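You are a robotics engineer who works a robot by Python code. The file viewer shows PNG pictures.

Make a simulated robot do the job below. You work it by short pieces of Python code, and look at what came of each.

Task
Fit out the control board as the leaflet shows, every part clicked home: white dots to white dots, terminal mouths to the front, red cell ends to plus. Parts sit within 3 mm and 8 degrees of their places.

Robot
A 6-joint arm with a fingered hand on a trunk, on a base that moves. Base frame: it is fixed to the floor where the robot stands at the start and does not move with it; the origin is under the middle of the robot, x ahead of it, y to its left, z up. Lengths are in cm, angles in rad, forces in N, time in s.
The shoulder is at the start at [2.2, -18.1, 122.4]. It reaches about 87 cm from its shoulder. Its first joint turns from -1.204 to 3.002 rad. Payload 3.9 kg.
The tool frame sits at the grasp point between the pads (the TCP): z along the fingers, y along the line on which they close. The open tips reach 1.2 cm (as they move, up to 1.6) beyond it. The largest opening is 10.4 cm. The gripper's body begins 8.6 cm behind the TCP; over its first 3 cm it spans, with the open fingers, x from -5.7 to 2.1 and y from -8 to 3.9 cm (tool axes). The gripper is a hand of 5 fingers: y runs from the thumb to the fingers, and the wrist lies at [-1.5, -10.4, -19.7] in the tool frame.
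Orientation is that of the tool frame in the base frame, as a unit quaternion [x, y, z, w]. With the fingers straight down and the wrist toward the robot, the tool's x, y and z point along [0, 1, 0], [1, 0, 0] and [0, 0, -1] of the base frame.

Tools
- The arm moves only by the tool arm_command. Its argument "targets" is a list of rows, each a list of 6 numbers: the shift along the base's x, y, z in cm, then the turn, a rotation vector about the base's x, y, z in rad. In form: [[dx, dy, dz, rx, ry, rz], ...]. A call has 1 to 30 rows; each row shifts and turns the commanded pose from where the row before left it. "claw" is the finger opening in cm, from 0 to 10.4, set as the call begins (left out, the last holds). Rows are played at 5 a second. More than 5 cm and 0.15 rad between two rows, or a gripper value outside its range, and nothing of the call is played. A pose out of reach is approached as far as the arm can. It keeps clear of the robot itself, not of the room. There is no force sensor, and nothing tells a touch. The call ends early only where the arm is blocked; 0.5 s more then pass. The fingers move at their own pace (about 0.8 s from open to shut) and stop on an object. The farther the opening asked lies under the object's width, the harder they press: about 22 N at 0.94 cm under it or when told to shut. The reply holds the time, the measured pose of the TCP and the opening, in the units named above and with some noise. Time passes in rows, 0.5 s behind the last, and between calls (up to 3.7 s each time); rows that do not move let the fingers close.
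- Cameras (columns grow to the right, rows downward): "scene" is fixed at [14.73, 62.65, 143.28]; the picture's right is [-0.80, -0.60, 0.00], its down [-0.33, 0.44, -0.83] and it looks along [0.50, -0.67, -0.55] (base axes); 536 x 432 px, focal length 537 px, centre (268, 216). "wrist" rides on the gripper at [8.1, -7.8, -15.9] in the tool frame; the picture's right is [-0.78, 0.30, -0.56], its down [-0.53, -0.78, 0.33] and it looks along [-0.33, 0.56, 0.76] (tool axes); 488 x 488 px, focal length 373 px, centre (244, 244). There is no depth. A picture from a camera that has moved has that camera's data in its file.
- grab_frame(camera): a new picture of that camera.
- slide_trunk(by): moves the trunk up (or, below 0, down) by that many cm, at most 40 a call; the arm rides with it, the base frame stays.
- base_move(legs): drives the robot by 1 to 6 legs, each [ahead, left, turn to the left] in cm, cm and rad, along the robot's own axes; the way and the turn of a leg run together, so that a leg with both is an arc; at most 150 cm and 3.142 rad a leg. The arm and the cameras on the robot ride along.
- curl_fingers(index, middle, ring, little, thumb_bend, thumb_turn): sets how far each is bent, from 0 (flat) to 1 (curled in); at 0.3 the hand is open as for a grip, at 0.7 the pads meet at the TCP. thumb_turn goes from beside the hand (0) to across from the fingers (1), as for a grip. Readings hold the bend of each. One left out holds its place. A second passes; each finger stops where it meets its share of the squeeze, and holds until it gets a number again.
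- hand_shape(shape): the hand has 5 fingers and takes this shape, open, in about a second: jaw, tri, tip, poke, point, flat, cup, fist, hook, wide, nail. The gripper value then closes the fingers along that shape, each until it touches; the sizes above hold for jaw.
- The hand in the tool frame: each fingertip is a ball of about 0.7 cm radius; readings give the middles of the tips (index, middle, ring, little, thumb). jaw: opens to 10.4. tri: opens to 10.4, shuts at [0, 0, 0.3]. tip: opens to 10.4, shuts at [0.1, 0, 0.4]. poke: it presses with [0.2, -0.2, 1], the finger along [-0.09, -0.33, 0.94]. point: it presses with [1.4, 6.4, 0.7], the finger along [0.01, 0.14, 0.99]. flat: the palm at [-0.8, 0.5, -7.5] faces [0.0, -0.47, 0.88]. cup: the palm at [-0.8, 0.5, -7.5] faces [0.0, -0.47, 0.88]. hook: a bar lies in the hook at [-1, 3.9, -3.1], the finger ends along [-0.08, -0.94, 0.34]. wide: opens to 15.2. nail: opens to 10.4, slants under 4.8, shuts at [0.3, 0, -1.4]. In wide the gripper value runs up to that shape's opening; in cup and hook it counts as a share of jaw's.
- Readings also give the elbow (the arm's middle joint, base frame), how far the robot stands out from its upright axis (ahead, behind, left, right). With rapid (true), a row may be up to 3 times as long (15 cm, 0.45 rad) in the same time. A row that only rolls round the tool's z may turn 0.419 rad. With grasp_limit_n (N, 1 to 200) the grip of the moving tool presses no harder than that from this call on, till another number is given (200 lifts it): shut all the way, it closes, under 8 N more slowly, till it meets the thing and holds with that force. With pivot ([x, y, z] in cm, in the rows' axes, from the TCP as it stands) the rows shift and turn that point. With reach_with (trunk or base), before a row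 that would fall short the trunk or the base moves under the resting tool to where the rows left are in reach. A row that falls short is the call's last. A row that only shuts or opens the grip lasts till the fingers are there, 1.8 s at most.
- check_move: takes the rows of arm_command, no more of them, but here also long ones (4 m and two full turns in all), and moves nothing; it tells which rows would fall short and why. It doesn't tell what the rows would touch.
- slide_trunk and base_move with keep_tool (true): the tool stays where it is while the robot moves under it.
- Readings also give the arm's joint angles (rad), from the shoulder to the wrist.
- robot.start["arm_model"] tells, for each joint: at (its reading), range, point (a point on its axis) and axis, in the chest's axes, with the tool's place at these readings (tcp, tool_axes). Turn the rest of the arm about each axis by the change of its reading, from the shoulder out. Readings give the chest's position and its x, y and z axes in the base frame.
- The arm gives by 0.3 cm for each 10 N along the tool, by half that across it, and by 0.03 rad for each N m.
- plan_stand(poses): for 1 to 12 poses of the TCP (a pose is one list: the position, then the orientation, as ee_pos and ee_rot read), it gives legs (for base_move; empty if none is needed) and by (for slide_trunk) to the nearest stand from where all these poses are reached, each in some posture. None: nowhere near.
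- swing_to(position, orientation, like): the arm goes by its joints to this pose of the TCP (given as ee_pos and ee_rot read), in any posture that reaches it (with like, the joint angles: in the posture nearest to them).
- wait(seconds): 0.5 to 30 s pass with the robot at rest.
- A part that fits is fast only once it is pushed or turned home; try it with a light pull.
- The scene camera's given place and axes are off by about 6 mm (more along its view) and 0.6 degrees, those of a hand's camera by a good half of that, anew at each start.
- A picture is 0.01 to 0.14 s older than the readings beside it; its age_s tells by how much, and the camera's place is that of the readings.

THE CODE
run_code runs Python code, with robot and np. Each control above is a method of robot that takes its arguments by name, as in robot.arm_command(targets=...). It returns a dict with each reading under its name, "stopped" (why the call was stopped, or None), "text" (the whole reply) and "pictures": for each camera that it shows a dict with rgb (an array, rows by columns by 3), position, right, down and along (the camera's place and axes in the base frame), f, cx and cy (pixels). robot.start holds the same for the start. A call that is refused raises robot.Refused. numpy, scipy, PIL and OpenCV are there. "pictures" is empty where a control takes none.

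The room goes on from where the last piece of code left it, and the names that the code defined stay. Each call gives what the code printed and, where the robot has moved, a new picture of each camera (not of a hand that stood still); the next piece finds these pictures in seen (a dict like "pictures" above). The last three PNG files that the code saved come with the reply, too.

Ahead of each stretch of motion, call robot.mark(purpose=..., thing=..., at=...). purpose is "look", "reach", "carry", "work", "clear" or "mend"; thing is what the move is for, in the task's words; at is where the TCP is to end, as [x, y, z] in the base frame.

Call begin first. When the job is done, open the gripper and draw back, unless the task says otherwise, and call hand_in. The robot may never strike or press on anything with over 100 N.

Request:
begin()

```text
The code runs in /workdir/runs/start0.
time_s: 0.0
ee_pos: [37.15, -28.88, 106.48]
ee_rot: [0.707, 0.708, 0.0, -0.001]
width: 10.35
shape: jaw
bend: [0.3, 0.3, 0.3, 0.3, 0.3, 0.97]
fingertips: [[0.59, 5.85, 0.34], [-1.14, 5.91, 0.42], [-2.81, 5.86, 0.02], [-4.28, 5.71, -1.9], [-0.08, -5.91, 0.23]]
joint angles: [0.239, 1.632, 0.0, 2.246, -1.82, 1.189, -2.407]
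elbow: [4.63, -50.75, 125.02]
trunk travel left (down, up): [-32.9, 12.8]
robot x, y, heading: [-0.09, 0.2, -0.004]
stands out: [44.7, 28.4, 28.4, 58.6]
chest position: [-1.82, -0.59, 122.44]
chest axes: [[0.999, 0.0002, -0.045], [0.0, 1.0, 0.0037], [0.045, -0.0037, 0.999]]
at 0 s; pictures: scene, wrist
```

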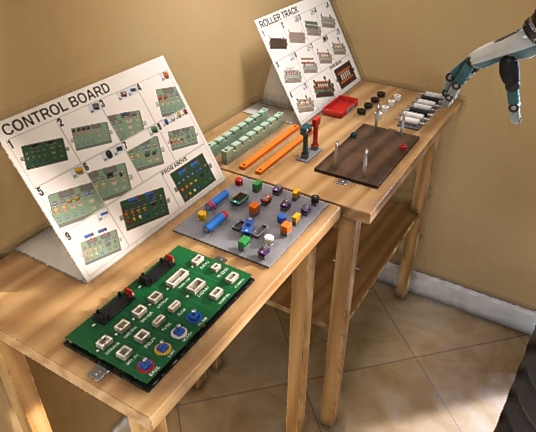

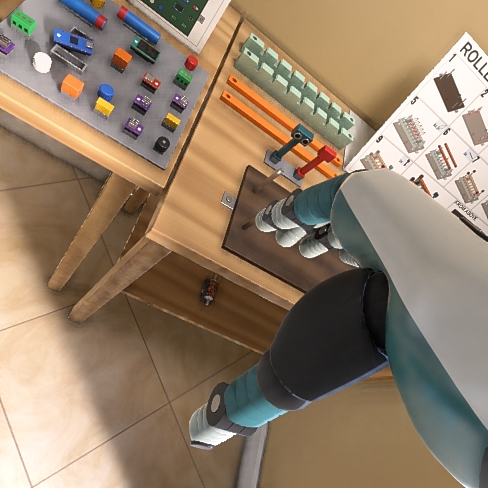

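```python
import numpy as np, cv2
from PIL import Image
s=robot.start
print(s.keys())
for k,v in s.items():
    if k not in('pictures','text'): print(k,v)
for c,p in s['pictures'].items():
    print(c,{k:v for k,v in p.items() if k!='rgb'})
def up(img,box,sc,name):
    x0,y0,x1,y1=box
    im=Image.fromarray(img[y0:y1,x0:x1]).resize((int((x1-x0)*sc),int((y1-y0)*sc)),Image.LANCZOS)
    im.save(name)
sc=s['pictures']['scene']['rgb']
up(sc,(0,40,240,290),4.5,'a.png')
up(sc,(50,230,270,400),5,'b.png')
up(sc,(165,165,340,275),6,'c.png')
```

```text
dict_keys(['stopped', 'text', 'time_s', 'ee_pos', 'ee_rot', 'width', 'shape', 'bend', 'fingertips', 'joint angles', 'elbow', 'trunk travel left (down, up)', 'robot x, y, heading', 'stands out', 'chest position', 'chest axes', 'pictures', 'arm_model'])
stopped None
time_s 0.0
ee_pos [37.15, -28.88, 106.48]
ee_rot [0.707, 0.708, 0.0, -0.001]
width 10.35
shape jaw
bend [0.3, 0.3, 0.3, 0.3, 0.3, 0.97]
fingertips [[0.59, 5.85, 0.34], [-1.14, 5.91, 0.42], [-2.81, 5.86, 0.02], [-4.28, 5.71, -1.9], [-0.08, -5.91, 0.23]]
joint angles [0.239, 1.632, 0.0, 2.246, -1.82, 1.189, -2.407]
elbow [4.63, -50.75, 125.02]
trunk travel left (down, up) [-32.9, 12.8]
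robot x, y, heading [-0.09, 0.2, -0.004]
stands out [44.7, 28.4, 28.4, 58.6]
chest position [-1.82, -0.59, 122.44]
chest axes [[0.999, 0.0002, -0.045], [0.0, 1.0, 0.0037], [0.045, -0.0037, 0.999]]
arm_model {'at': [0.23946, 1.63223, 0.0, 2.24572, -1.82038, 1.18787, -2.40646], 'range': [[-1.15192, 2.96706], [-0.40143, 2.56563], [0.0, 0.0], [0.03491, 2.51327], [-2.86234, 2.86234], [-2.00713, 2.00713], [-3.00197, 3.00197]], 'point': [[3.96, -10.71, 0.15], [3.96, -17.68, 0.17], [3.81, -27.59, 0.8], [6.37, -50.7, 2.97], [15.6, -46.98, 4.98], [28.21, -29.56, 5.32], [31.71, -29.58, 1.08]], 'axis': [[-0.0002, -1.0, 0.0037], [-0.9714, -0.0007, -0.2375], [0.0, 0.0, 0.0], [-0.237, 0.065, 0.9693], [0.7676, 0.6241, 0.1458], [-0.5185, 0.7385, -0.4311], [0.6363, -0.0036, -0.7714]], 'slides': [False, False, False, False, False, False, False], 'tcp': [39.51, -28.15, -13.93], 'tool_axes': [[-0.0014, 1.0, -0.0059], [0.999, 0.0017, 0.0439], [0.0439, -0.0058, -0.999]]}
scene {'position': array([ 14.73,  62.65, 143.28]), 'right': array([-0.8017, -0.5977,  0.    ]), 'down': array([-0.3305,  0.4433, -0.8332]), 'along': array([ 0.498, -0.668, -0.553]), 'f': 537.2, 'cx': 268.0, 'cy': 216.0, 'age_s': 0.03}
wrist {'position': array([ 29.33, -20.8 , 122.26]), 'right': array([ 0.2983, -0.7773,  0.5539]), 'down': array([-0.7764, -0.5351, -0.3329]), 'along': array([ 0.5551, -0.3307, -0.7632]), 'f': 372.8, 'cx': 244.0, 'cy': 244.0, 'age_s': 0.031}
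at 0 s; pictures: a.png, b.png, c.png
```

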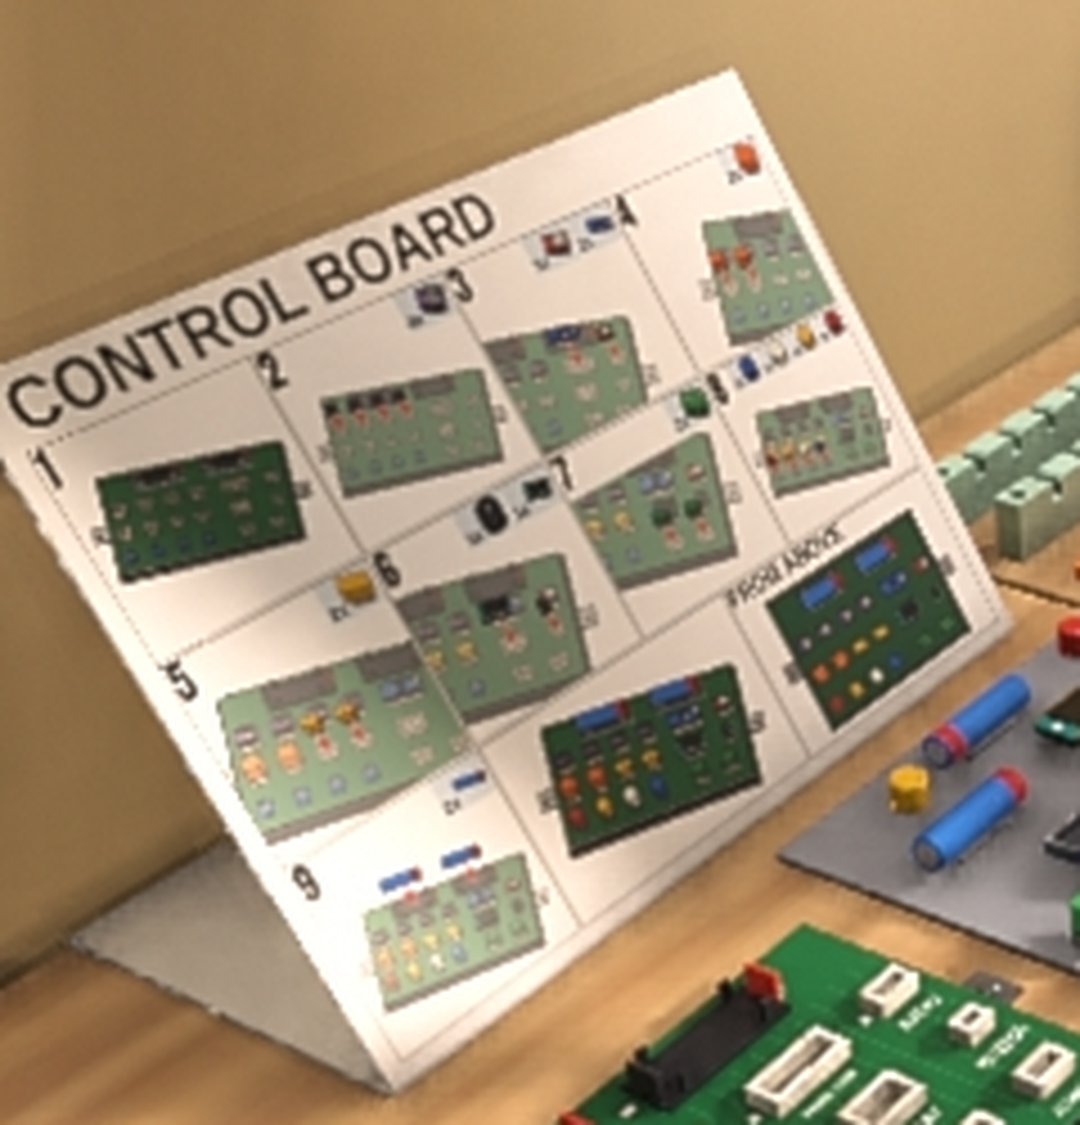

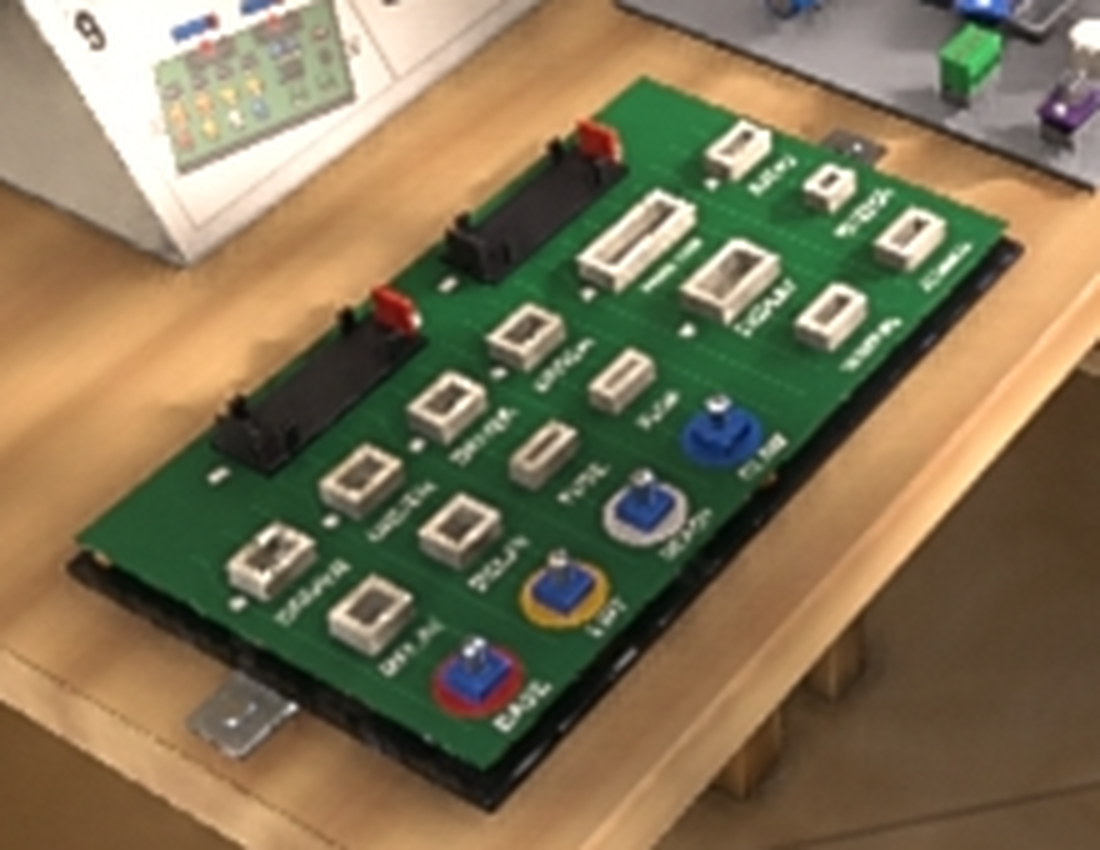

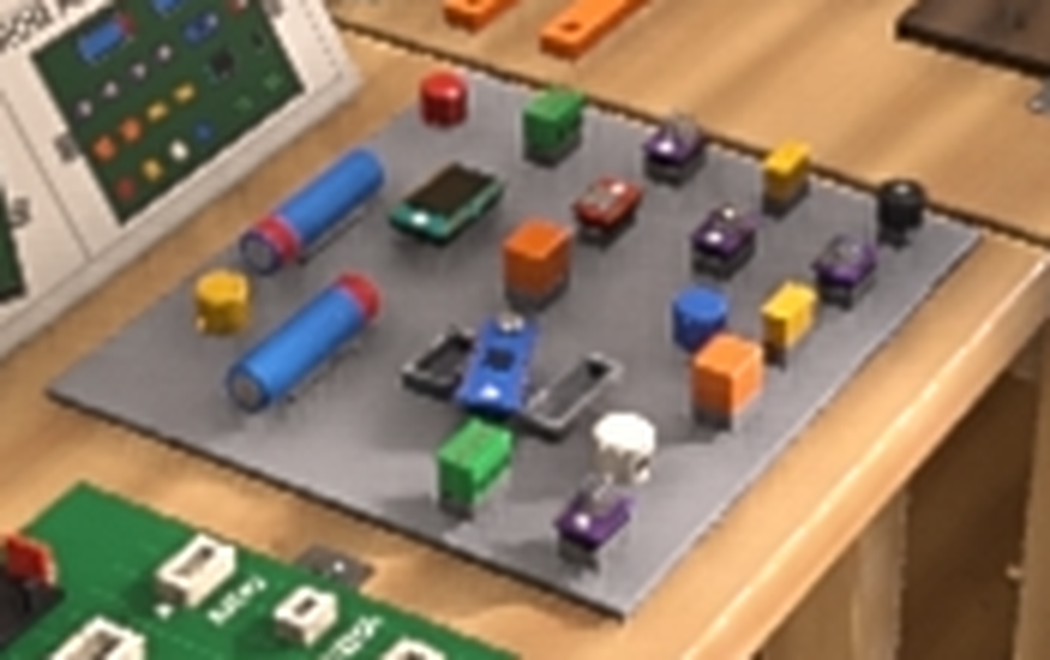

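```python
import time
wr=s['pictures']['wrist']['rgb']
up(wr,(0,0,230,200),5,'a.png')
fr=[robot.grab_frame(camera='scene') for i in range(6)]
print(fr[0].keys(), fr[0]['text'])
print([f['time_s'] for f in fr] if 'time_s' in fr[0] else '')
av=np.mean([f['pictures']['scene']['rgb'].astype(float) for f in fr],0)
print(np.std(fr[0]['pictures']['scene']['rgb']-av))
SC0=av.astype(np.uint8)
up(SC0,(165,165,340,275),6,'c.png')
```

```text
dict_keys(['stopped', 'text', 'taken', 'pictures']) taken

0.7129748084814953
at 0 s; pictures: a.png, c.png
```

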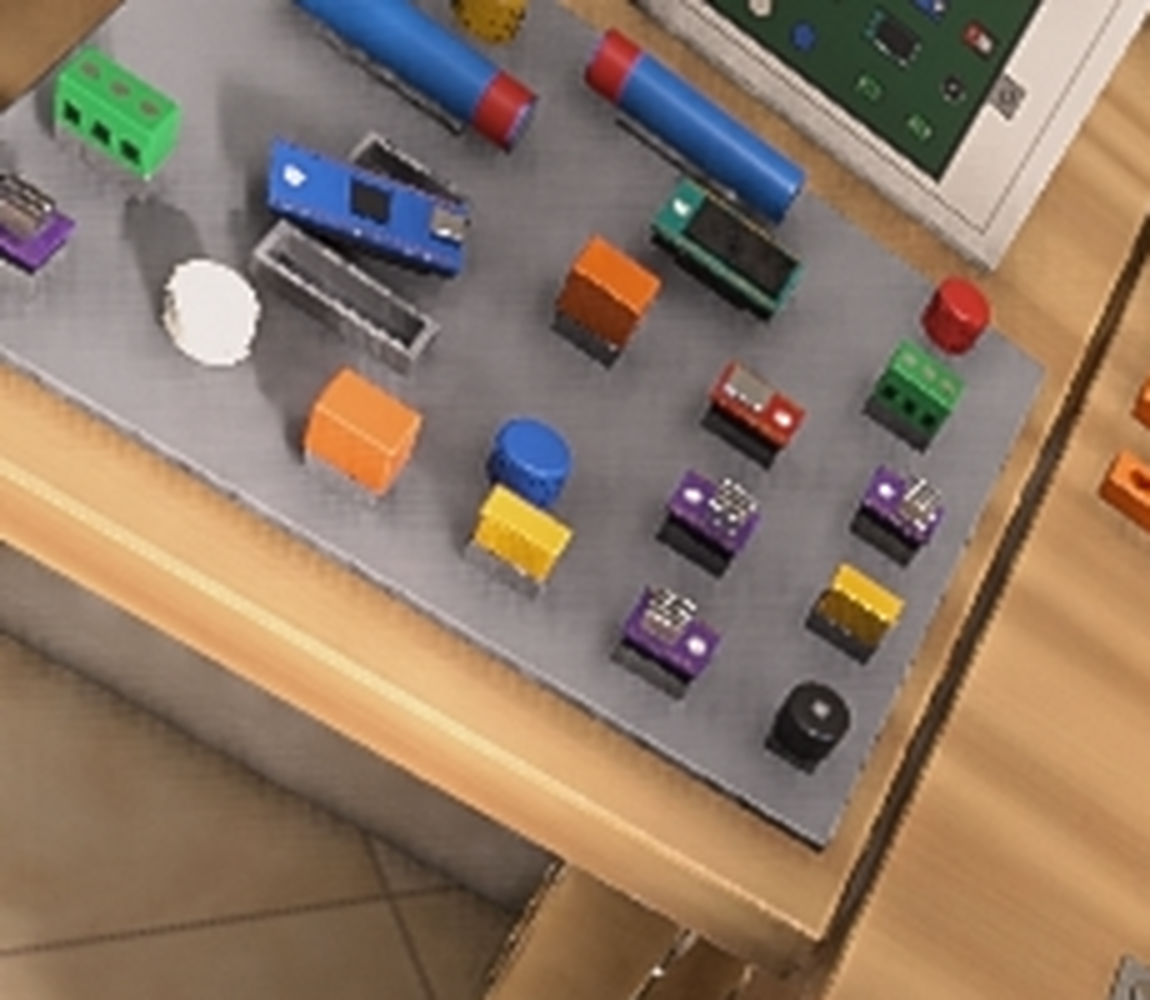

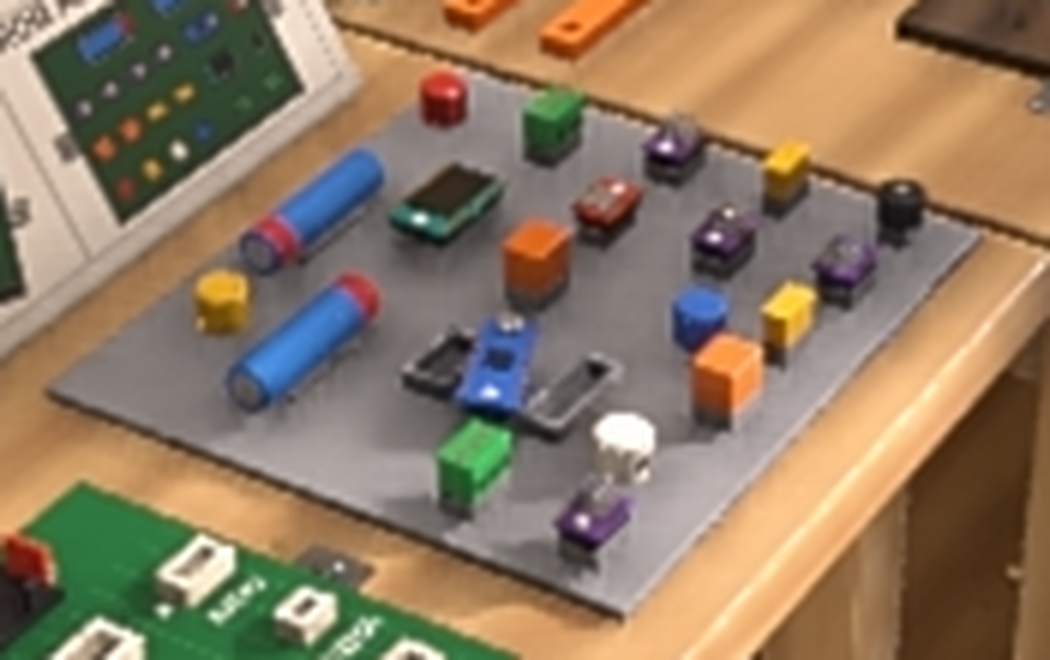

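```python
from scipy.spatial.transform import Rotation as Rot
def ray(p,u,v):
    d=p['along']+p['right']*(u-p['cx'])/p['f']+p['down']*(v-p['cy'])/p['f']
    return d/np.linalg.norm(d)
def proj(p,X):
    d=np.asarray(X,float)-p['position']
    z=d@p['along']
    return np.stack([p['cx']+p['f']*(d@p['right'])/z,p['cy']+p['f']*(d@p['down'])/z],-1)
def hit(p,u,v,z):
    d=ray(p,u,v); return p['position']+d*(z-p['position'][2])/d[2]
def tri(obs):
    A=np.zeros((3,3));b=np.zeros(3)
    for p,u,v in obs:
        d=ray(p,u,v);M=np.eye(3)-np.outer(d,d);A+=M;b+=M@p['position']
    X=np.linalg.solve(A,b)
    return X,[np.round(proj(p,X)-[u,v],1) for p,u,v in obs]
S0=s['pictures']['scene'];W0=s['pictures']['wrist']
np.set_printoptions(precision=2,suppress=True,linewidth=160)
def c2s(x,y): return (165+x/6,165+y/6)
def a2w(x,y): return (x/5,y/5)
pairs={'matFR':((980,232),(825,845)),'matBR':((462,68),(1043,372)),'buzz':((902,193),(820,708)),'proc dot':((488,391),(293,177)),'disp dot':((421,218),(682,207)),
'drvA dot':((665,149),(886,491)),'drvB dot':((712,241),(692,495)),'relayA':((537,240),(613,278)),'relayB':((727,355),(367,410)),'blue':((700,300),(532,447)),'red':((443,85),(962,300)),'white':((625,430),(211,305)),'leafBR':((360,85),(990,268))}
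for k,(a,b) in pairs.items():
    print(k,*tri([(S0,*c2s(*a)),(W0,*a2w(*b))]))
```

```text
matFR [ 62.61 -23.77  81.12] [array([1.2, 1.5]), array([ 1.7, -2.4])]
matBR [ 84.87 -21.69  81.07] [array([1.1, 2.3]), array([ 2.3, -2.8])]
buzz [ 64.73 -21.65  83.06] [array([1. , 1.4]), array([ 1.6, -2.1])]
proc dot [69.42 -4.03 82.3 ] [array([1.3, 2. ]), array([ 2.1, -3. ])]
disp dot [ 77.94 -10.83  82.36] [array([1.1, 1.9]), array([ 1.9, -2.6])]
drvA dot [ 73.81 -19.85  82.4 ] [array([1. , 1.7]), array([ 1.8, -2.4])]
drvB dot [ 68.87 -15.86  82.37] [array([1.1, 1.6]), array([ 1.7, -2.4])]
relayA [ 72.84 -11.03  83.25] [array([1.2, 2.1]), array([ 2.1, -2.9])]
relayB [63.58 -9.24 83.34] [array([1.2, 1.6]), array([ 1.8, -2.6])]
blue [ 66.71 -12.22  82.57] [array([1.4, 2.1]), array([ 2.2, -3.2])]
red [ 83.1  -18.4   82.45] [array([1.1, 2.2]), array([ 2.2, -2.8])]
white [64.48 -4.99 82.26] [array([1.7, 2.2]), array([ 2.5, -3.6])]
leafBR [ 87.33 -18.42  81.  ] [array([1. , 2.2]), array([ 2.1, -2.6])]
at 0 s; pictures: none, as the robot has not moved
```

```python
def topview(p,z,xr,yr,res,img=None,grid=None):
    # picture: up = +x, right = -y
    xs=np.arange(xr[1],xr[0],-res);ys=np.arange(yr[1],yr[0],-res)
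    X,Y=np.meshgrid(xs,ys,indexing='ij')
    P=np.stack([X,Y,np.full_like(X,z)],-1)
    uv=proj(p,P).astype(np.float32)-0.5
    im=cv2.remap(p['rgb'] if img is None else img,uv[...,0],uv[...,1],cv2.INTER_CUBIC)
    if grid:
        im=im.copy()
        for x in np.arange(np.ceil(xr[0]/grid)*grid,xr[1],grid):
            r=int(round((xr[1]-x)/res));cv2.line(im,(0,r),(12,r),(255,0,255),1);cv2.putText(im,'%g'%x,(14,r+4),0,0.4,(255,0,255),1)
            for y in np.arange(np.ceil(yr[0]/grid)*grid,yr[1],grid):
                c=int(round((yr[1]-y)/res));cv2.circle(im,(c,r),1,(255,0,255),-1)
        for y in np.arange(np.ceil(yr[0]/grid)*grid,yr[1],grid):
            c=int(round((yr[1]-y)/res));cv2.putText(im,'%g'%y,(c-8,12),0,0.4,(255,0,255),1)
    return im
Image.fromarray(topview(S0,81,(45,105),(-35,55),0.07,SC0,5)).save('a.png')
```

```text
at 0 s; pictures: a.png
```

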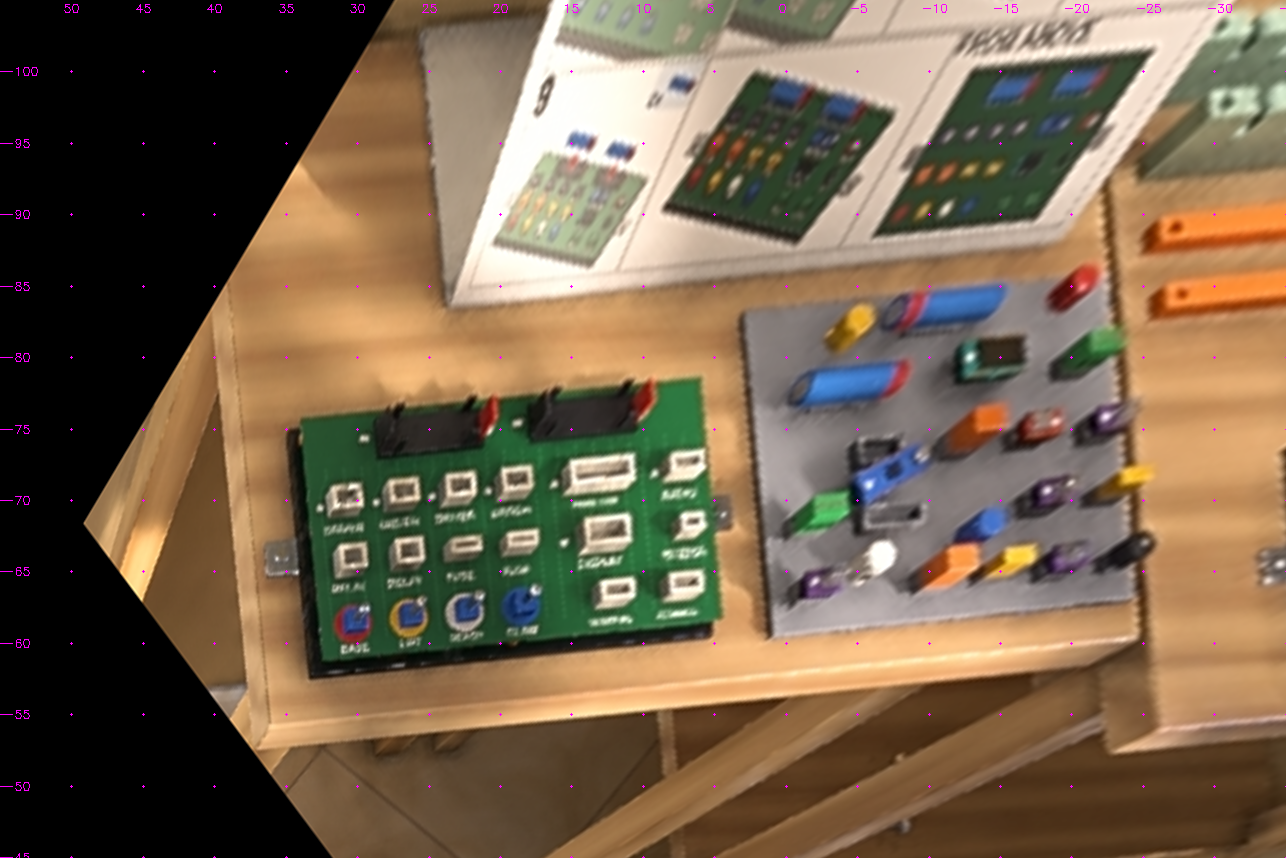

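```python
AM=s['arm_model']
Q0=np.array(AM['at']);RNG=np.array(AM['range']);PT=np.array(AM['point']);AX=np.array(AM['axis'])
TCP0=np.array(AM['tcp']);TA=np.array(AM['tool_axes']).T
u_,_,vt_=np.linalg.svd(TA);TA=u_@vt_
JI=[0,1,3,4,5,6]
def fk(q,pts=False):
    R=np.eye(3);t=np.zeros(3);P=[];A=[]
    for i in JI:
        a=AX[i]/np.linalg.norm(AX[i])
        P.append(R@PT[i]+t);A.append(R@a)
        Ri=Rot.from_rotvec(a*(q[i]-Q0[i])).as_matrix()
        t=t+R@(PT[i]-Ri@PT[i]);R=R@Ri
    p=R@TCP0+t;Rt=R@TA
    return (p,Rt,np.array(P),np.array(A)) if pts else (p,Rt)
def ik(p,R,q,it=60):
    q=np.array(q,float)
    for k in range(it):
        pc,Rc,P,A=fk(q,True)
        e=np.r_[(p-pc)/20,Rot.from_matrix(R@Rc.T).as_rotvec()]
        if np.linalg.norm(e)<1e-4:break
        J=np.vstack([np.cross(A,pc-P).T/20,A.T])
        dq=J.T@np.linalg.solve(J@J.T+1e-3*np.eye(6),e)
        m=np.abs(dq).max()
        if m>0.3:dq*=0.3/m
        q[JI]+=dq
        q=np.clip(q,RNG[:,0],RNG[:,1])
    return q,np.linalg.norm(e)
R0=np.array([[0,1,0],[1,0,0],[0,0,-1.]]).T
def Rz(a): return Rot.from_rotvec([0,0,a]).as_matrix()
def chest(r): 
    C=np.array(r['chest axes']).T;u_,_,vt_=np.linalg.svd(C);return np.array(r['chest position']),u_@vt_
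cp,cR=chest(s)
p,R=fk(Q0);print(cp+cR@p, cR@R)
# yaw range by continuation for tcp offsets relative to the base origin
def yawrange(P,cp,cR,Rb=R0):
    q,e=ik(cR.T@(P-cp),cR.T@Rb,Q0,200)
    if e>1e-3: return None
    out=[]
    for sg in(-1,1):
        qq=q.copy();a=0
        while abs(a)<220:
            q2,e=ik(cR.T@(P-cp),cR.T@Rz(np.radians(a+sg*5))@Rb,qq)
            if e>1e-3 or np.abs(q2-qq).max()>0.6:break
            qq=q2;a+=sg*5
        out.append(a)
    return out,q
for dz in(0,-10):
  for x in(40,50,60):
    for y in(-45,-30,-15,0,15):
        print(dz,x,y,yawrange(np.array([x,y,83.]),cp+[0,0,dz],cR))
```

```text
[ 37.02 -28.68 106.64] [[-0.  1. -0.]
 [ 1.  0. -0.]
 [-0. -0. -1.]]
0 40 -45 ([0, 0], array([-0.76,  1.8 ,  0.  ,  1.6 , -1.63,  0.12, -2.85]))
0 40 -30 ([-30, 10], array([-0.11,  0.95,  0.  ,  2.  , -2.44,  1.06, -2.74]))
0 40 -15 None
0 40 0 None
0 40 15 None
0 50 -45 None
0 50 -30 None
0 50 -15 None
0 50 0 None
0 50 15 None
0 60 -45 None
0 60 -30 None
0 60 -15 None
0 60 0 None
0 60 15 None
-10 40 -45 None
-10 40 -30 ([-45, 15], array([ 0.01,  1.22,  0.  ,  2.13, -2.22,  1.17, -2.57]))
-10 40 -15 ([0, 10], array([ 0.21,  0.31,  0.  ,  2.35, -2.86,  1.83, -2.92]))
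-10 40 0 None
-10 40 15 None
-10 50 -45 None
-10 50 -30 ([-25, 0], array([ 0.38,  0.74,  0.  ,  1.82, -2.44,  1.45, -2.98]))
-10 50 -15 None
-10 50 0 None
-10 50 15 None
-10 60 -45 None
-10 60 -30 None
-10 60 -15 None
-10 60 0 None
-10 60 15 None
at 0 s; pictures: none, as the robot has not moved
```

```python
rng=np.random.default_rng(0)
def allik(p,R,n=25):
    sols=[]
    for k in range(n):
        q=RNG[:,0]+rng.random(7)*(RNG[:,1]-RNG[:,0])
        q,e=ik(p,R,q,50)
        if e<1e-3 and not any(np.abs(q-x).max()<0.05 for x in sols): sols.append(q)
    return sols
t0=time.time()
for P in([45,-20,83],[45,0,83],[55,-10,83]):
  print(P)
  for yaw in range(-180,180,30):
    so=allik(cR.T@(np.array(P,float)-cp-[0,0,-8]),cR.T@Rz(np.radians(yaw))@R0,14)
    print('  ',yaw,[list(np.round(x[JI],2)) for x in so].__str__().replace('np.float64',''). replace('(','').replace(')',''))
print(time.time()-t0)
```

```text
[45, -20, 83]
   -180 []
   -150 []
   -120 []
   -90 []
   -60 []
   -30 [[0.28, -0.37, 2.05, -0.66, -1.62, 0.24]]
   0 [[0.26, -0.16, 2.17, -0.15, -1.74, -0.09], [0.26, 0.48, 2.11, -2.71, 1.63, -2.9]]
   30 [[0.28, 0.14, 2.19, 0.45, -1.8, -0.27]]
   60 [[0.36, 0.31, 2.07, 0.91, -1.85, -0.58], [0.39, 0.55, 1.7, -2.04, 1.62, 2.31]]
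   90 []
   120 []
   150 []
[45, 0, 83]
   -180 []
   -150 []
   -120 []
   -90 []
   -60 []
   -30 []
   0 []
   30 []
   60 []
   90 [[0.55, -0.09, 1.58, -2.52, 1.97, 1.9]]
   120 []
   150 []
[55, -10, 83]
   -180 []
   -150 []
   -120 []
   -90 []
   -60 [[0.58, -0.36, 1.7, 2.21, 1.79, -2.39]]
   -30 [[0.49, -0.23, 1.84, 2.61, 1.67, -2.8]]
   0 []
   30 [[0.55, -0.25, 1.74, 0.06, -1.67, -0.44], [0.55, 0.12, 1.64, -2.71, 1.57, 2.72]]
   60 [[0.67, 0.16, 1.38, -2.43, 1.65, 2.21], [0.65, -0.11, 1.63, 0.46, -1.83, -0.79]]
   90 [[0.83, 0.14, 1.07, -2.37, 1.84, 1.69], [0.8, -0.06, 1.38, 0.68, -2.01, -1.2]]
   120 []
   150 []
10.688872337341309
at 0 s; pictures: none, as the robot has not moved
```

```python
def rotm(a,th):
    K=np.array([[0,-a[2],a[1]],[a[2],0,-a[0]],[-a[1],a[0],0]])
    return np.eye(3)+np.sin(th)[:,None,None]*K+(1-np.cos(th))[:,None,None]*(K@K)
AXn=[a/max(np.linalg.norm(a),1e-9) for a in AX]
def fkv(q):
    n=len(q);R=np.tile(np.eye(3),(n,1,1));t=np.zeros((n,3));P=[];A=[]
    for i in JI:
        P.append(R@PT[i]+t);A.append(R@AXn[i])
        Ri=rotm(AXn[i],q[:,i]-Q0[i])
        t=t+np.einsum('nij,nj->ni',R,PT[i]-Ri@PT[i]);R=R@Ri
    return R@TCP0+t,R@TA,np.stack(P,1),np.stack(A,1)
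def ikv(p,R,q,it=40):
    q=q.copy()
    for k in range(it):
        pc,Rc,P,A=fkv(q)
        e=np.c_[(p-pc)/20,Rot.from_matrix(R@Rc.transpose(0,2,1)).as_rotvec()]
        J=np.concatenate([np.cross(A,pc[:,None]-P)/20,A],2).transpose(0,2,1)
        dq=np.einsum('nji,nj->ni',J,np.linalg.solve(J@J.transpose(0,2,1)+1e-3*np.eye(6),e[...,None])[...,0])
        m=np.maximum(np.abs(dq).max(1)/0.4,1)
        q[:,JI]+=dq/m[:,None]
        q=np.clip(q,RNG[:,0],RNG[:,1])
    return q,np.linalg.norm(e,axis=1)
seedsA=[np.array([0.2,0.5,0,1.9,0.3,-1.5,-0.3]),np.array([0.2,1.2,0,1.9,1.2,-1.3,-0.3]),np.array([0.2,0.8,0,1.5,1.5,-1.5,-1.5]),np.array([0.0,1.0,0,1.9,0.5,-1.,1.])]
seedsB=[Q0.copy(),np.array([0.3,0.6,0,1.8,-2,1.5,2.3]),np.array([0.3,1.2,0,1.5,-1.5,1.5,1.5])]
def feas(Pc,Rc,seeds):
    ok=np.zeros(len(Pc),bool);Q=np.zeros((len(Pc),7))
    for sd in seeds:
        idx=np.where(~ok)[0]
        if len(idx)==0:break
        q,e=ikv(Pc[idx],Rc[idx],np.tile(sd,(len(idx),1)))
        g=(e<2e-3)&(np.sign(q[:,5])==np.sign(sd[5]))
        ok[idx[g]]=True;Q[idx[g]]=q[g]
    return ok,Q
yaws=np.arange(-150,210,15)
def rngstr(ok):
    out=[];st=None
    for y,o in zip(list(yaws)+[999],list(ok)+[False]):
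        if o and st is None: st=y
        if not o and st is not None: out.append('%d:%d'%(st,pv));st=None
        pv=y
    return ','.join(out)
t0=time.time()
for dz in(0,-12):
  print('dz',dz)
  xs=[25,35,45,55,65];ys=[0,-10,-20,-30,-40,-50,-60]
  G=[(x,y,w) for x in xs for y in ys for w in yaws]
  Pc=np.array([cR.T@(np.array([x,y,83.])-cp-[0,0,dz]) for x,y,w in G]);Rc=np.array([cR.T@Rz(np.radians(w))@R0 for x,y,w in G])
  for nm,sd in(('A',seedsA),('B',seedsB)):
    ok,Q=feas(Pc,Rc,sd);ok=ok.reshape(len(xs),len(ys),-1)
    print(nm,'   ',' '.join('%-18d'%y for y in ys))
    for i,x in enumerate(xs): print(x,'  ',' '.join('%-18s'%rngstr(ok[i,j]) for j in range(len(ys))))
print(time.time()-t0)
```

```text
dz 0
A     0                  -10                -20                -30                -40                -50                -60               
25                                          45:105             -105:-30,105:135   -90:-60,120:135    105:135            -135:-135,75:105  
35                       45:75              -15:90             -90:105            -90:-30,60:105     -105:-60,60:105    -135:-75,30:75    
45    90:90              30:75              -105:90            -105:90            -105:90            -135:90            -135:30           
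55    60:120             -120:-120,0:120    -135:120           -135:105           -135:75            -105:45            -90:0             
65    15:60              -60:60             -75:60             -75:45             -75:30             -45:-15                              
B     0                  -10                -20                -30                -40                -50                -60               
25    60:90              30:105             15:135             90:135             -90:-60,105:135,165:180 -135:-105,105:180  -150:-135,60:105,195:195
35    60:90              30:105             0:105              -30:120            -60:-30,60:105     -120:-60,45:105    -120:-75,30:30,60:60
45    45:105             30:105             0:0,30:105         -15:105            -45:-30,15:105     -75:-30,0:75       -75:-45,-15:30    
55    45:120             30:120             15:120             -15:-15,15:90      -30:60             -45:-30,0:30       -15:0             
65    45:60              30:60              15:60              0:45               0:15               -15:-15                              
dz -12
A     0                  -10                -20                -30                -40                -50                -60               
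25                                          120:120            135:135            150:150                                                 
35                                          60:90              -60:-30,75:105     -90:-75,90:105     -105:-105,90:90    -105:-105,60:75   
45                                          -30:75             -75:75             -60:75             -90:-30,30:75      -150:-45,0:45     
55    60:90              15:75              -90:75             -90:75             -105:75            -120:60            -105:15           
65    30:75              -75:75             -90:75             -90:60             -90:45             -75:0                                
B     0                  -10                -20                -30                -40                -50                -60               
25                       60:90              90:105,135:135     120:120            -120:-120,195:195  180:195            120:120,165:180   
35                       45:75              -15:15,45:90,120:120 -45:-15,75:105     -60:-60,90:105,180:180 -120:-120,-90:-90,75:90,180:180 -150:-150,-120:-105,60:75,180:195
45    60:75              30:75              0:0,30:90          -30:0,30:90,120:120 -60:90             -90:-30,15:75      -120:45           
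55    45:135             30:105             15:90              -15:-15,15:90      -30:-15,15:90      -45:-30,0:45       -75:-45,-15:15    
65    45:75              30:75              15:75              0:60               0:30               -15:0                                
2.341149091720581
at 0 s; pictures: none, as the robot has not moved
```

```python
TH=np.radians(5.5)
pts=np.array([[63,0.5],[64,-18],[64.7,-21.6],[73.8,-20],[83,-18.4],[80,-3],[82,-9],[70,-5], [61,30],[69,31.5],[71,8],[63,8],[74,25],[75,14],[62,19]])
def evalstand(bx,by,h,dz,poses,seeds=seedsA):
    Rb=Rz(h)
    C=Rb@cR;c=np.array([bx,by,0])+Rb@(cp+[0.09,-0.2,dz])
    Pc=np.array([C.T@(np.array(p[:3])-c) for p in poses]);Rc=np.array([C.T@Rz(TH+np.radians(p[3]))@R0 for p in poses])
    ok,Q=feas(Pc,Rc,seeds)
    mg=np.minimum(Q-RNG[:,0],RNG[:,1]-Q)[:,JI].min(1)
    return ok,Q,mg
poses=[(x,y,z,0) for x,y in pts for z in(83,90)]
res=[]
t0=time.time()
for dz in(8,0,-8):
 for bx in(14,18,22):
  for by in(20,28,36,44,52):
   for h in(-30,-15,0,15,30):
    ok,Q,mg=evalstand(bx,by,np.radians(h),dz,poses)
    res.append((ok.sum(),round(mg[ok].min(),2) if ok.any() else 0,round(np.abs(Q[ok,5]).min(),2) if ok.any() else 0,bx,by,h,dz))
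res.sort(reverse=True)
for r in res[:40]:print([float(x) for x in r])
print(time.time()-t0)
```

```text
[24.0, 0.15, 0.19, 18.0, 28.0, 15.0, 8.0]
[24.0, 0.09, 0.36, 14.0, 36.0, 15.0, 8.0]
[24.0, 0.08, 1.11, 14.0, 36.0, 0.0, -8.0]
[24.0, 0.05, 0.92, 18.0, 36.0, 0.0, 0.0]
[24.0, 0.05, 0.49, 14.0, 28.0, 15.0, 8.0]
[24.0, 0.04, 0.69, 22.0, 36.0, 0.0, 8.0]
[24.0, 0.02, 0.79, 22.0, 44.0, 0.0, 8.0]
[23.0, 0.07, 0.15, 18.0, 36.0, 15.0, 8.0]
[23.0, 0.03, 0.91, 18.0, 36.0, 0.0, -8.0]
[23.0, 0.02, 0.62, 14.0, 20.0, 15.0, 8.0]
[23.0, 0.01, 1.18, 14.0, 44.0, 0.0, -8.0]
[23.0, 0.01, 0.98, 18.0, 44.0, 0.0, 0.0]
[23.0, 0.01, 0.69, 22.0, 44.0, 0.0, 0.0]
[22.0, 0.15, 0.99, 18.0, 28.0, 0.0, 0.0]
[22.0, 0.14, 0.77, 22.0, 28.0, 0.0, 8.0]
[22.0, 0.1, 1.07, 14.0, 36.0, 0.0, 0.0]
[22.0, 0.09, 0.89, 18.0, 36.0, 0.0, 8.0]
[22.0, 0.03, 0.66, 22.0, 36.0, 0.0, 0.0]
[22.0, 0.02, 1.1, 14.0, 44.0, 0.0, 0.0]
[22.0, 0.02, 0.94, 18.0, 44.0, 0.0, 8.0]
[22.0, 0.0, 0.31, 14.0, 20.0, 30.0, 8.0]
[21.0, 0.2, 0.9, 14.0, 28.0, 15.0, 0.0]
[21.0, 0.18, 0.91, 18.0, 28.0, 0.0, 8.0]
[21.0, 0.14, 0.27, 14.0, 28.0, 30.0, 8.0]
[21.0, 0.04, 0.43, 18.0, 20.0, 15.0, 8.0]
[21.0, 0.04, 0.34, 14.0, 36.0, 15.0, 0.0]
[21.0, 0.04, 0.27, 22.0, 36.0, 15.0, 8.0]
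[21.0, 0.03, 0.79, 14.0, 20.0, 0.0, 8.0]
[21.0, 0.02, 0.96, 18.0, 44.0, 0.0, -8.0]
[20.0, 0.39, 0.49, 14.0, 44.0, 15.0, 8.0]
[20.0, 0.27, 0.22, 18.0, 44.0, 15.0, 8.0]
[20.0, 0.19, 1.02, 14.0, 28.0, 0.0, 0.0]
[20.0, 0.17, 0.31, 22.0, 44.0, 15.0, 8.0]
[20.0, 0.13, 0.5, 22.0, 52.0, 0.0, 0.0]
[20.0, 0.11, 0.74, 22.0, 28.0, 0.0, 0.0]
[20.0, 0.08, 1.23, 14.0, 28.0, 0.0, -8.0]
[20.0, 0.05, 1.06, 22.0, 36.0, -15.0, 0.0]
[20.0, 0.03, 0.85, 18.0, 20.0, 0.0, 8.0]
[20.0, 0.02, 0.99, 14.0, 20.0, 15.0, 0.0]
[20.0, 0.02, 0.92, 14.0, 20.0, 0.0, 0.0]
17.14822745323181
at 0 s; pictures: none, as the robot has not moved
```

```python
def b2s(x,y): return (50+x/5,230+y/5)
sockpx={'d1':(270,550),'d2':(362,470),'d3':(447,397),'d4':(526,328),'proc':(637,228),'radio':(739,143),'r1':(371,605),'r2':(460,521),'f1':(543,446),'f2':(621,373),'disp':(729,268),'buzz':(829,182),'t1':(830,309),'t2':(910,230),'kr':(475,650),'ky':(561,563),'kw':(643,480),'kb':(718,405),'c1':(318,375),'c2':(535,200)}
SK={k:hit(S0,*b2s(*v),83.0) for k,v in sockpx.items()}
partpx={'dA':(675,148),'dB':(724,238),'dC':(846,262),'dD':(595,515),'radio':(608,198),'proc':(500,362),'rA':(537,240),'rB':(727,355),'fA':(787,155),'fB':(790,298),'buzz':(902,195),'disp':(447,197),'tA':(553,103),'tB':(475,443),'kr':(443,85),'ky':(222,285),'kw':(625,430),'kb':(700,300),'cA':(303,340),'cB':(312,208)}
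PP={k:hit(S0,*c2s(*v),82.6) for k,v in partpx.items()}
for k in SK:print('S',k,SK[k])
for k in PP:print('P',k,PP[k])
YW=[-180,-135,-90,-45,0,45,90,135]
names=[('S',k) for k in SK]+[('P',k) for k in PP]
def table(bx,by,h,dz,seeds=seedsA,mm=0.06):
    poses=[((SK if a=='S' else PP)[k][0],(SK if a=='S' else PP)[k][1],z,w) for a,k in names for w in YW for z in(83,88)]
    ok,Q,mg=evalstand(bx,by,np.radians(h),dz,poses,seeds)
    ok=(ok&(mg>mm)).reshape(len(names),len(YW),2).all(2)
    return {n:{w for w,o in zip(YW,ok[i]) if o} for i,n in enumerate(names)}
def nrm(a): return (a+180)%360-180
def pairok(T,p,sk,kind):
    A=T[('P',p)];B=T[('S',sk)]
    if kind=='round':return bool(A and B)
    base=[0,90,-90,-180] if kind!='cell' and kind!='cellf' else [0,-180]
    same=any(w in A and w in B for w in base);fl=any(w in A and nrm(w+180) in B for w in base)
    return {'same':same,'cell':same,'flip':fl,'cellf':fl,'sym':same or fl}[kind]
import itertools
groups=[([('dA','same'),('dB','same'),('dC','flip'),('dD','same')],['d1','d2','d3','d4']),([('radio','flip')],['radio']),([('proc','same')],['proc']),([('rA','sym'),('rB','sym')],['r1','r2']),([('fA','sym'),('fB','sym')],['f1','f2']),([('buzz','sym')],['buzz']),([('disp','same')],['disp']),([('tA','same'),('tB','same')],['t1','t2'])]+[([(k,'round')],[k]) for k in('kr','ky','kw','kb')]+[([('cA','cell'),('cB','cellf')],['c1','c2'])]
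def score(T):
    tot=0;bad=[]
    for ps,sks in groups:
        best=max((([pairok(T,p,sk,kd) for (p,kd),sk in zip(ps,perm)]) for perm in itertools.permutations(sks)),key=sum)
        tot+=sum(best);bad+=[p for (p,_),b in zip(ps,best) if not b]
    return tot,bad
res=[];t0=time.time()
for dz in(8,0):
 for bx,by,h in [(18,28,15),(18,36,0),(22,36,0),(22,28,0),(22,32,10),(22,24,15),(22,20,30),(22,40,-10)]:
    T=table(bx,by,h,dz);print(bx,by,h,dz,score(T))
print(time.time()-t0)
```

```text
S d1 [68.63 31.66 83.  ]
S d2 [69.01 27.77 83.  ]
S d3 [69.36 23.97 83.  ]
S d4 [69.74 20.16 83.  ]
S proc [70.44 14.27 83.  ]
S radio [70.87  8.63 83.  ]
S r1 [64.51 31.29 83.  ]
S r2 [64.94 27.43 83.  ]
S f1 [65.26 23.67 83.  ]
S f2 [65.67 19.82 83.  ]
S disp [66.43 13.91 83.  ]
S buzz [66.77  8.37 83.  ]
S t1 [62.28 13.42 83.  ]
S t2 [62.76  8.68 83.  ]
S kr [60.77 30.64 83.  ]
S ky [61.23 26.79 83.  ]
S kw [61.69 22.85 83.  ]
S kb [62.12 19.03 83.  ]
S c1 [73.49 25.77 83.  ]
S c2 [74.41 15.32 83.  ]
P dA [ 73.97 -20.32  82.6 ]
P dB [ 68.97 -16.34  82.6 ]
P dC [ 64.67 -17.6   82.6 ]
P dD [62.94 -0.83 82.6 ]
P radio [ 73.85 -16.05  82.6 ]
P proc [70.51 -5.62 82.6 ]
P rA [ 74.16 -12.31  82.6 ]
P rB [ 64.7  -10.45  82.6 ]
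P fA [ 70.39 -22.37  82.6 ]
P fB [ 64.96 -14.56  82.6 ]
P buzz [ 65.51 -22.52  82.6 ]
P disp [ 78.52 -12.65  82.6 ]
P tA [ 79.59 -20.26  82.6 ]
P tB [68.31 -1.56 82.6 ]
P kr [ 83.77 -18.84  82.6 ]
P ky [81.07 -3.56 82.6 ]
P kw [64.88 -5.   82.6 ]
P kb [ 67.35 -12.62  82.6 ]
P cA [76.61 -2.69 82.6 ]
P cB [81.91 -9.19 82.6 ]
18 28 15 8 (19, ['cB'])
18 36 0 8 (14, ['dA', 'rB', 'fA', 'tA', 'kr', 'cB'])
22 36 0 8 (12, ['dA', 'dB', 'rA', 'rB', 'fA', 'tA', 'kr', 'cB'])
22 28 0 8 (9, ['dA', 'dB', 'rA', 'rB', 'fA', 'fB', 'tA', 'kr', 'ky', 'kw', 'cB'])
22 32 10 8 (18, ['kr', 'cB'])
22 24 15 8 (17, ['dA', 'kr', 'cB'])
22 20 30 8 (13, ['dB', 'dD', 'proc', 'rB', 'tA', 'tB', 'cB'])
22 40 -10 8 (11, ['dA', 'dB', 'rA', 'rB', 'fA', 'disp', 'tA', 'kr', 'cB'])
18 28 15 0 (12, ['dA', 'dB', 'dC', 'rA', 'rB', 'fA', 'kr', 'cB'])
18 36 0 0 (10, ['dA', 'dB', 'dC', 'radio', 'rA', 'rB', 'fA', 'tA', 'kr', 'cB'])
22 36 0 0 (10, ['dA', 'dB', 'dC', 'radio', 'rA', 'rB', 'fB', 'kr', 'ky', 'cB'])
22 28 0 0 (2, ['dA', 'dB', 'dC', 'dD', 'radio', 'proc', 'rA', 'rB', 'fA', 'fB', 'buzz', 'disp', 'tA', 'kr', 'ky', 'kw', 'kb', 'cB'])
22 32 10 0 (9, ['dA', 'dB', 'dC', 'dD', 'rA', 'rB', 'fA', 'fB', 'buzz', 'kr', 'cB'])
22 24 15 0 (7, ['dA', 'dB', 'dC', 'dD', 'radio', 'rA', 'rB', 'fA', 'fB', 'kr', 'ky', 'kw', 'cB'])
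22 20 30 0 (1, ['dA', 'dB', 'dC', 'dD', 'radio', 'proc', 'rA', 'rB', 'fA', 'fB', 'buzz', 'tA', 'tB', 'kr', 'ky', 'kw', 'kb', 'cA', 'cB'])
22 40 -10 0 (6, ['dA', 'dB', 'dC', 'dD', 'radio', 'rA', 'rB', 'fA', 'fB', 'tA', 'kr', 'ky', 'kw', 'cB'])
6.828258514404297
at 0 s; pictures: none, as the robot has not moved
```

```python
def pairok(T,p,sk,kind,strict=True):
    A=T[('P',p)];B=T[('S',sk)]
    if kind=='round':return bool(A and B)
    same=0 in A and 0 in B
    base=[0,90,-90,-180] if kind!='cellf' else [0,-180]
    fl=any(w in A and nrm(w+180) in B for w in base)
    return {'same':same,'cell':same,'flip':fl,'cellf':fl,'sym':same}[kind]
YW=[-180,-90,-45,0,45,90]
res=[];t0=time.time()
for dz in(12,8):
 for bx in(12,15,18,21):
  for by in(22,26,30,34,38):
   for h in(5,12,19,26):
    T=table(bx,by,h,dz,seedsA[:2],0.05);sc_=score(T);res.append((sc_[0],bx,by,h,dz,sc_[1]))
res.sort(reverse=True)
for r in res[:30]:print(r)
print(time.time()-t0)
```

```text
(17, 15, 30, 19, 12, ['tA', 'kr', 'cB'])
(17, 15, 26, 19, 12, ['rA', 'kr', 'cB'])
(17, 12, 30, 19, 12, ['tA', 'kr', 'cB'])
(16, 18, 34, 12, 12, ['rA', 'tA', 'kr', 'cB'])
(16, 18, 30, 19, 12, ['rB', 'fB', 'buzz', 'cB'])
(16, 15, 34, 19, 12, ['dA', 'tA', 'kr', 'cB'])
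(16, 15, 34, 12, 8, ['rA', 'tA', 'kr', 'cB'])
(16, 15, 22, 19, 12, ['dA', 'rA', 'rB', 'cB'])
(16, 12, 30, 12, 8, ['rA', 'tA', 'kr', 'cB'])
(16, 12, 26, 19, 12, ['rA', 'tA', 'kr', 'cB'])
(16, 12, 22, 26, 12, ['fB', 'buzz', 'kr', 'cB'])
(15, 21, 38, 12, 12, ['dA', 'rA', 'tA', 'kr', 'cB'])
(15, 21, 38, 5, 8, ['rA', 'rB', 'tA', 'kr', 'cB'])
(15, 21, 34, 12, 12, ['rA', 'rB', 'tA', 'kr', 'cB'])
(15, 21, 30, 12, 12, ['dA', 'rA', 'rB', 'fA', 'cB'])
(15, 18, 34, 12, 8, ['rB', 'fB', 'tA', 'kr', 'cB'])
(15, 18, 26, 19, 12, ['rA', 'rB', 'fB', 'buzz', 'cB'])
(15, 15, 30, 12, 12, ['rA', 'rB', 'tA', 'kr', 'cB'])
(15, 15, 30, 12, 8, ['rA', 'rB', 'tA', 'kr', 'cB'])
(15, 15, 22, 26, 12, ['dB', 'rB', 'fB', 'buzz', 'cB'])
(15, 12, 30, 19, 8, ['rB', 'fB', 'tA', 'kr', 'cB'])
(15, 12, 26, 12, 12, ['rA', 'rB', 'tA', 'kr', 'cB'])
(15, 12, 22, 19, 12, ['rA', 'rB', 'tA', 'kr', 'cB'])
(15, 12, 22, 19, 8, ['rA', 'rB', 'buzz', 'kr', 'cB'])
(14, 21, 38, 12, 8, ['dD', 'rB', 'fB', 'tA', 'kr', 'cB'])
(14, 21, 38, 5, 12, ['dA', 'rA', 'fA', 'tA', 'kr', 'cB'])
(14, 21, 34, 5, 12, ['dA', 'rA', 'rB', 'tA', 'kr', 'cB'])
(14, 18, 38, 12, 12, ['dA', 'fA', 'disp', 'tA', 'kr', 'cB'])
(14, 18, 38, 5, 8, ['dA', 'rA', 'fA', 'tA', 'kr', 'cB'])
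(14, 18, 34, 19, 12, ['dD', 'rB', 'fB', 'tA', 'kr', 'cB'])
28.522549152374268
at 0 s; pictures: none, as the robot has not moved
```

```python
robot.mark(purpose='reach',thing='driver',at=[63,-1,90])
r=robot.slide_trunk(by=12)
print(r['text'])
```

```text
time_s: 2.0
ee_pos: [37.04, -29.0, 118.27]
ee_rot: [0.707, 0.708, 0.0, -0.002]
width: 10.35
shape: jaw
bend: [0.3, 0.3, 0.3, 0.3, 0.3, 0.97]
fingertips: [[0.59, 5.85, 0.34], [-1.14, 5.91, 0.42], [-2.81, 5.86, 0.02], [-4.28, 5.71, -1.9], [-0.08, -5.91, 0.23]]
joint angles: [0.33, 1.354, 0.0, 2.218, -1.932, 1.447, -2.508]
elbow: [5.85, -50.41, 129.1]
trunk travel left (down, up): [-44.9, 0.8]
robot x, y, heading: [-0.09, 0.2, -0.004]
stands out: [44.7, 28.4, 28.4, 58.4]
chest position: [-3.04, -0.51, 134.55]
chest axes: [[1.0, 0.0, -0.0005], [0.0, 1.0, 0.0037], [0.0005, -0.0037, 1.0]]
at 2 s; pictures: scene, wrist
```

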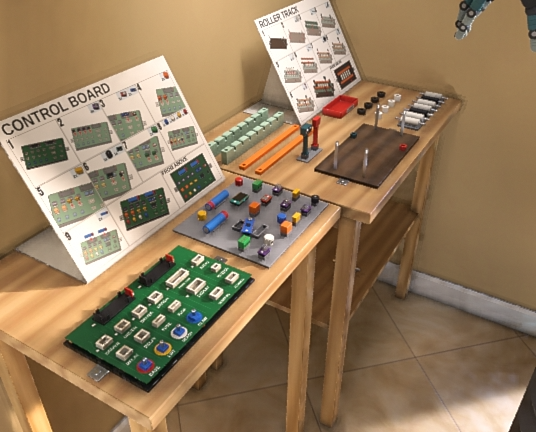

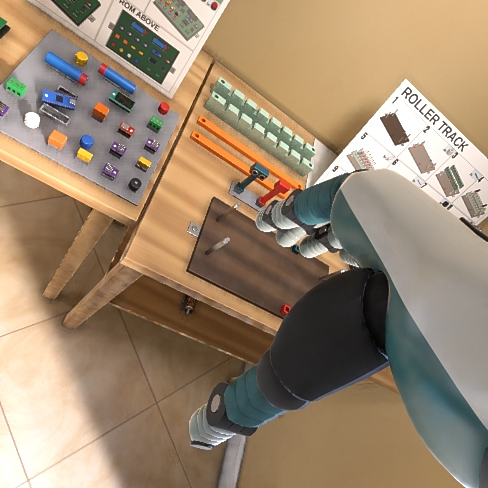

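```python
VIEWS=[('start',W0,s),('trunk',seen['wrist'],r)]
cp,cR=chest(r)
p,R=fk(np.array(r['joint angles']));print(cp+cR@p,r['ee_pos'])
yaws=np.arange(-180,180,10)
xs=[25,30,35,40,45,50,55,60,65];ys=[5,0,-5,-10,-15,-20,-25,-30,-35,-40,-45,-50,-55,-60]
G=[(x,y,w) for x in xs for y in ys for w in yaws]
Pc=np.array([cR.T@(np.array([x,y,84.])-cp) for x,y,w in G]);Rc=np.array([cR.T@Rz(np.radians(w))@R0 for x,y,w in G])
for nm,sd in(('A',seedsA),('B',seedsB)):
    ok,Q=feas(Pc,Rc,sd)
    mg=np.minimum(Q-RNG[:,0],RNG[:,1]-Q)[:,JI].min(1)
    ok=(ok&(mg>0.05)&(np.abs(Q[:,5])>0.25)&(Q[:,3]>0.5)).reshape(len(xs),len(ys),-1)
    print(nm,'   ',' '.join('%-22d'%x for x in xs))
    for j,y in enumerate(ys): print('%4d'%y,' ',' '.join('%-22s'%rngstr(ok[i,j]) for i in range(len(xs))))
```

```text
[ 37.02 -28.55 118.59] [37.04, -29.0, 118.27]
A     25                     30                     35                     40                     45                     50                     55                     60                     65                    
   5                                                                                                                      90:110                 70:80                  50:50                                        
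   0                                                                        90:120                 70:140                 50:110                 40:80                  30:60                                        
  -5                          70:100                 60:100                 50:110                 40:150                 30:120                 20:90                  -10:60                                       
 -10   40:100                 40:100                 30:100                 20:110                 -150:-150,10:130,170:170 0:120                  -20:90                 -50:60                 0:20                  
 -15   10:100                 10:100                 0:100                  -10:110                -140:-120,-20:120      -110:120               -80:90                 -50:60                 -20:20                
 -20   -20:110                -20:110                -120:-110,-40:100      -120:110               -140:120               -120:110               -90:80                 -60:50                 -20:20                
 -25   -120:120               -120:110               -120:110               -120:110               -140:120               -120:100               -90:70                 -60:50                 -20:10                
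 -30   -120:120               -120:110               -120:110               -130:110               -170:140               -120:90                -90:70                 -60:40                 -20:0                 
 -35   -120:120               -120:120               -120:110               -130:110               -160:110               -120:80                -90:50                 -60:30                                       
 -40   -120:20,40:130         -120:120               -130:110               -140:120               -150:90                -110:60                -90:40                 -50:10                                       
 -45   -120:-10,40:130        -130:120               -130:110               -170:100               -140:70                -110:50                -80:20                 -40:-10                                      
 -50   -130:-20,30:120        -140:120               -150:100,170:170       -150:70                -120:50                -100:30                -70:10                                                              
 -55   -150:-30,20:120        -160:90                -160:60                -140:50                -110:30                -90:10                 -40:-20                                                             
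 -60   -180:-40,10:70,160:170 -170:50                -140:40                -120:20                -100:10                -60:-20                                                                                    
B     25                     30                     35                     40                     45                     50                     55                     60                     65                    
   5   70:100                 70:110                 70:120                 60:130                 60:120                 50:100                 50:70                  40:40                                        
   0   50:120                 50:120                 50:130                 50:140                 50:130                 40:100                 40:70                  40:40                                        
  -5   30:120                 40:120                 40:120                 40:130                 40:140                 40:100                 30:80                  30:50                                        
 -10   30:120                 30:120                 30:120                 30:130                 30:140                 30:100                 30:80                  20:50                                        
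 -15   30:120                 20:120                 20:120                 20:130                 20:150                 20:100                 20:70                  20:40                                        
 -20   30:130                 30:120                 20:120                 20:130                 20:150                 10:100                 10:70                  10:40                  10:10                 
 -25   10:10,30:130           0:0,30:130             0:0,20:120             20:130                 10:130                 10:90                  10:60                  0:30                   0:0                   
 -30   0:10,30:130            0:0,20:130             0:0,20:130             -10:-10,10:130         -10:-10,10:110         10:70                  0:50                   0:20                                         
 -35   0:140                  -10:0,20:130           -20:-10,10:130         -20:-20,10:140         -20:-20,10:90          0:60                   0:40                   0:10                                         
 -40   30:140                 -20:130                -30:-10,10:130         -20:-10,10:100         0:70                   -20:-20,0:50           0:20                   -10:-10                                      
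 -45   30:140                 -30:-10,10:130         -40:120,140:150        -40:-20,0:70           -20:-20,0:50           -30:-30,-10:30         -30:-30,-10:10                                                      
 -50   -150:-110,-90:-70,20:150 -60:-20,0:110,130:150  -50:-20,0:70           -50:-30,-10:50         -40:-30,-10:30         -10:10                 -20:-20                                                             
 -55   -180:-100,-80:-50,10:80,140:170 -80:-30,-10:60,170:170 -70:-30,-10:40         -60:-60,-40:-30,-10:30 -50:-40,-20:10         -20:-10                                                                                    
 -60   -180:-40,0:40          -100:-70,-50:30        -80:-70,-50:-50,-20:20 -50:-40,-20:0          -50:-50,-20:-20        -50:-50
at 2 s; pictures: none, as the robot has not moved
```

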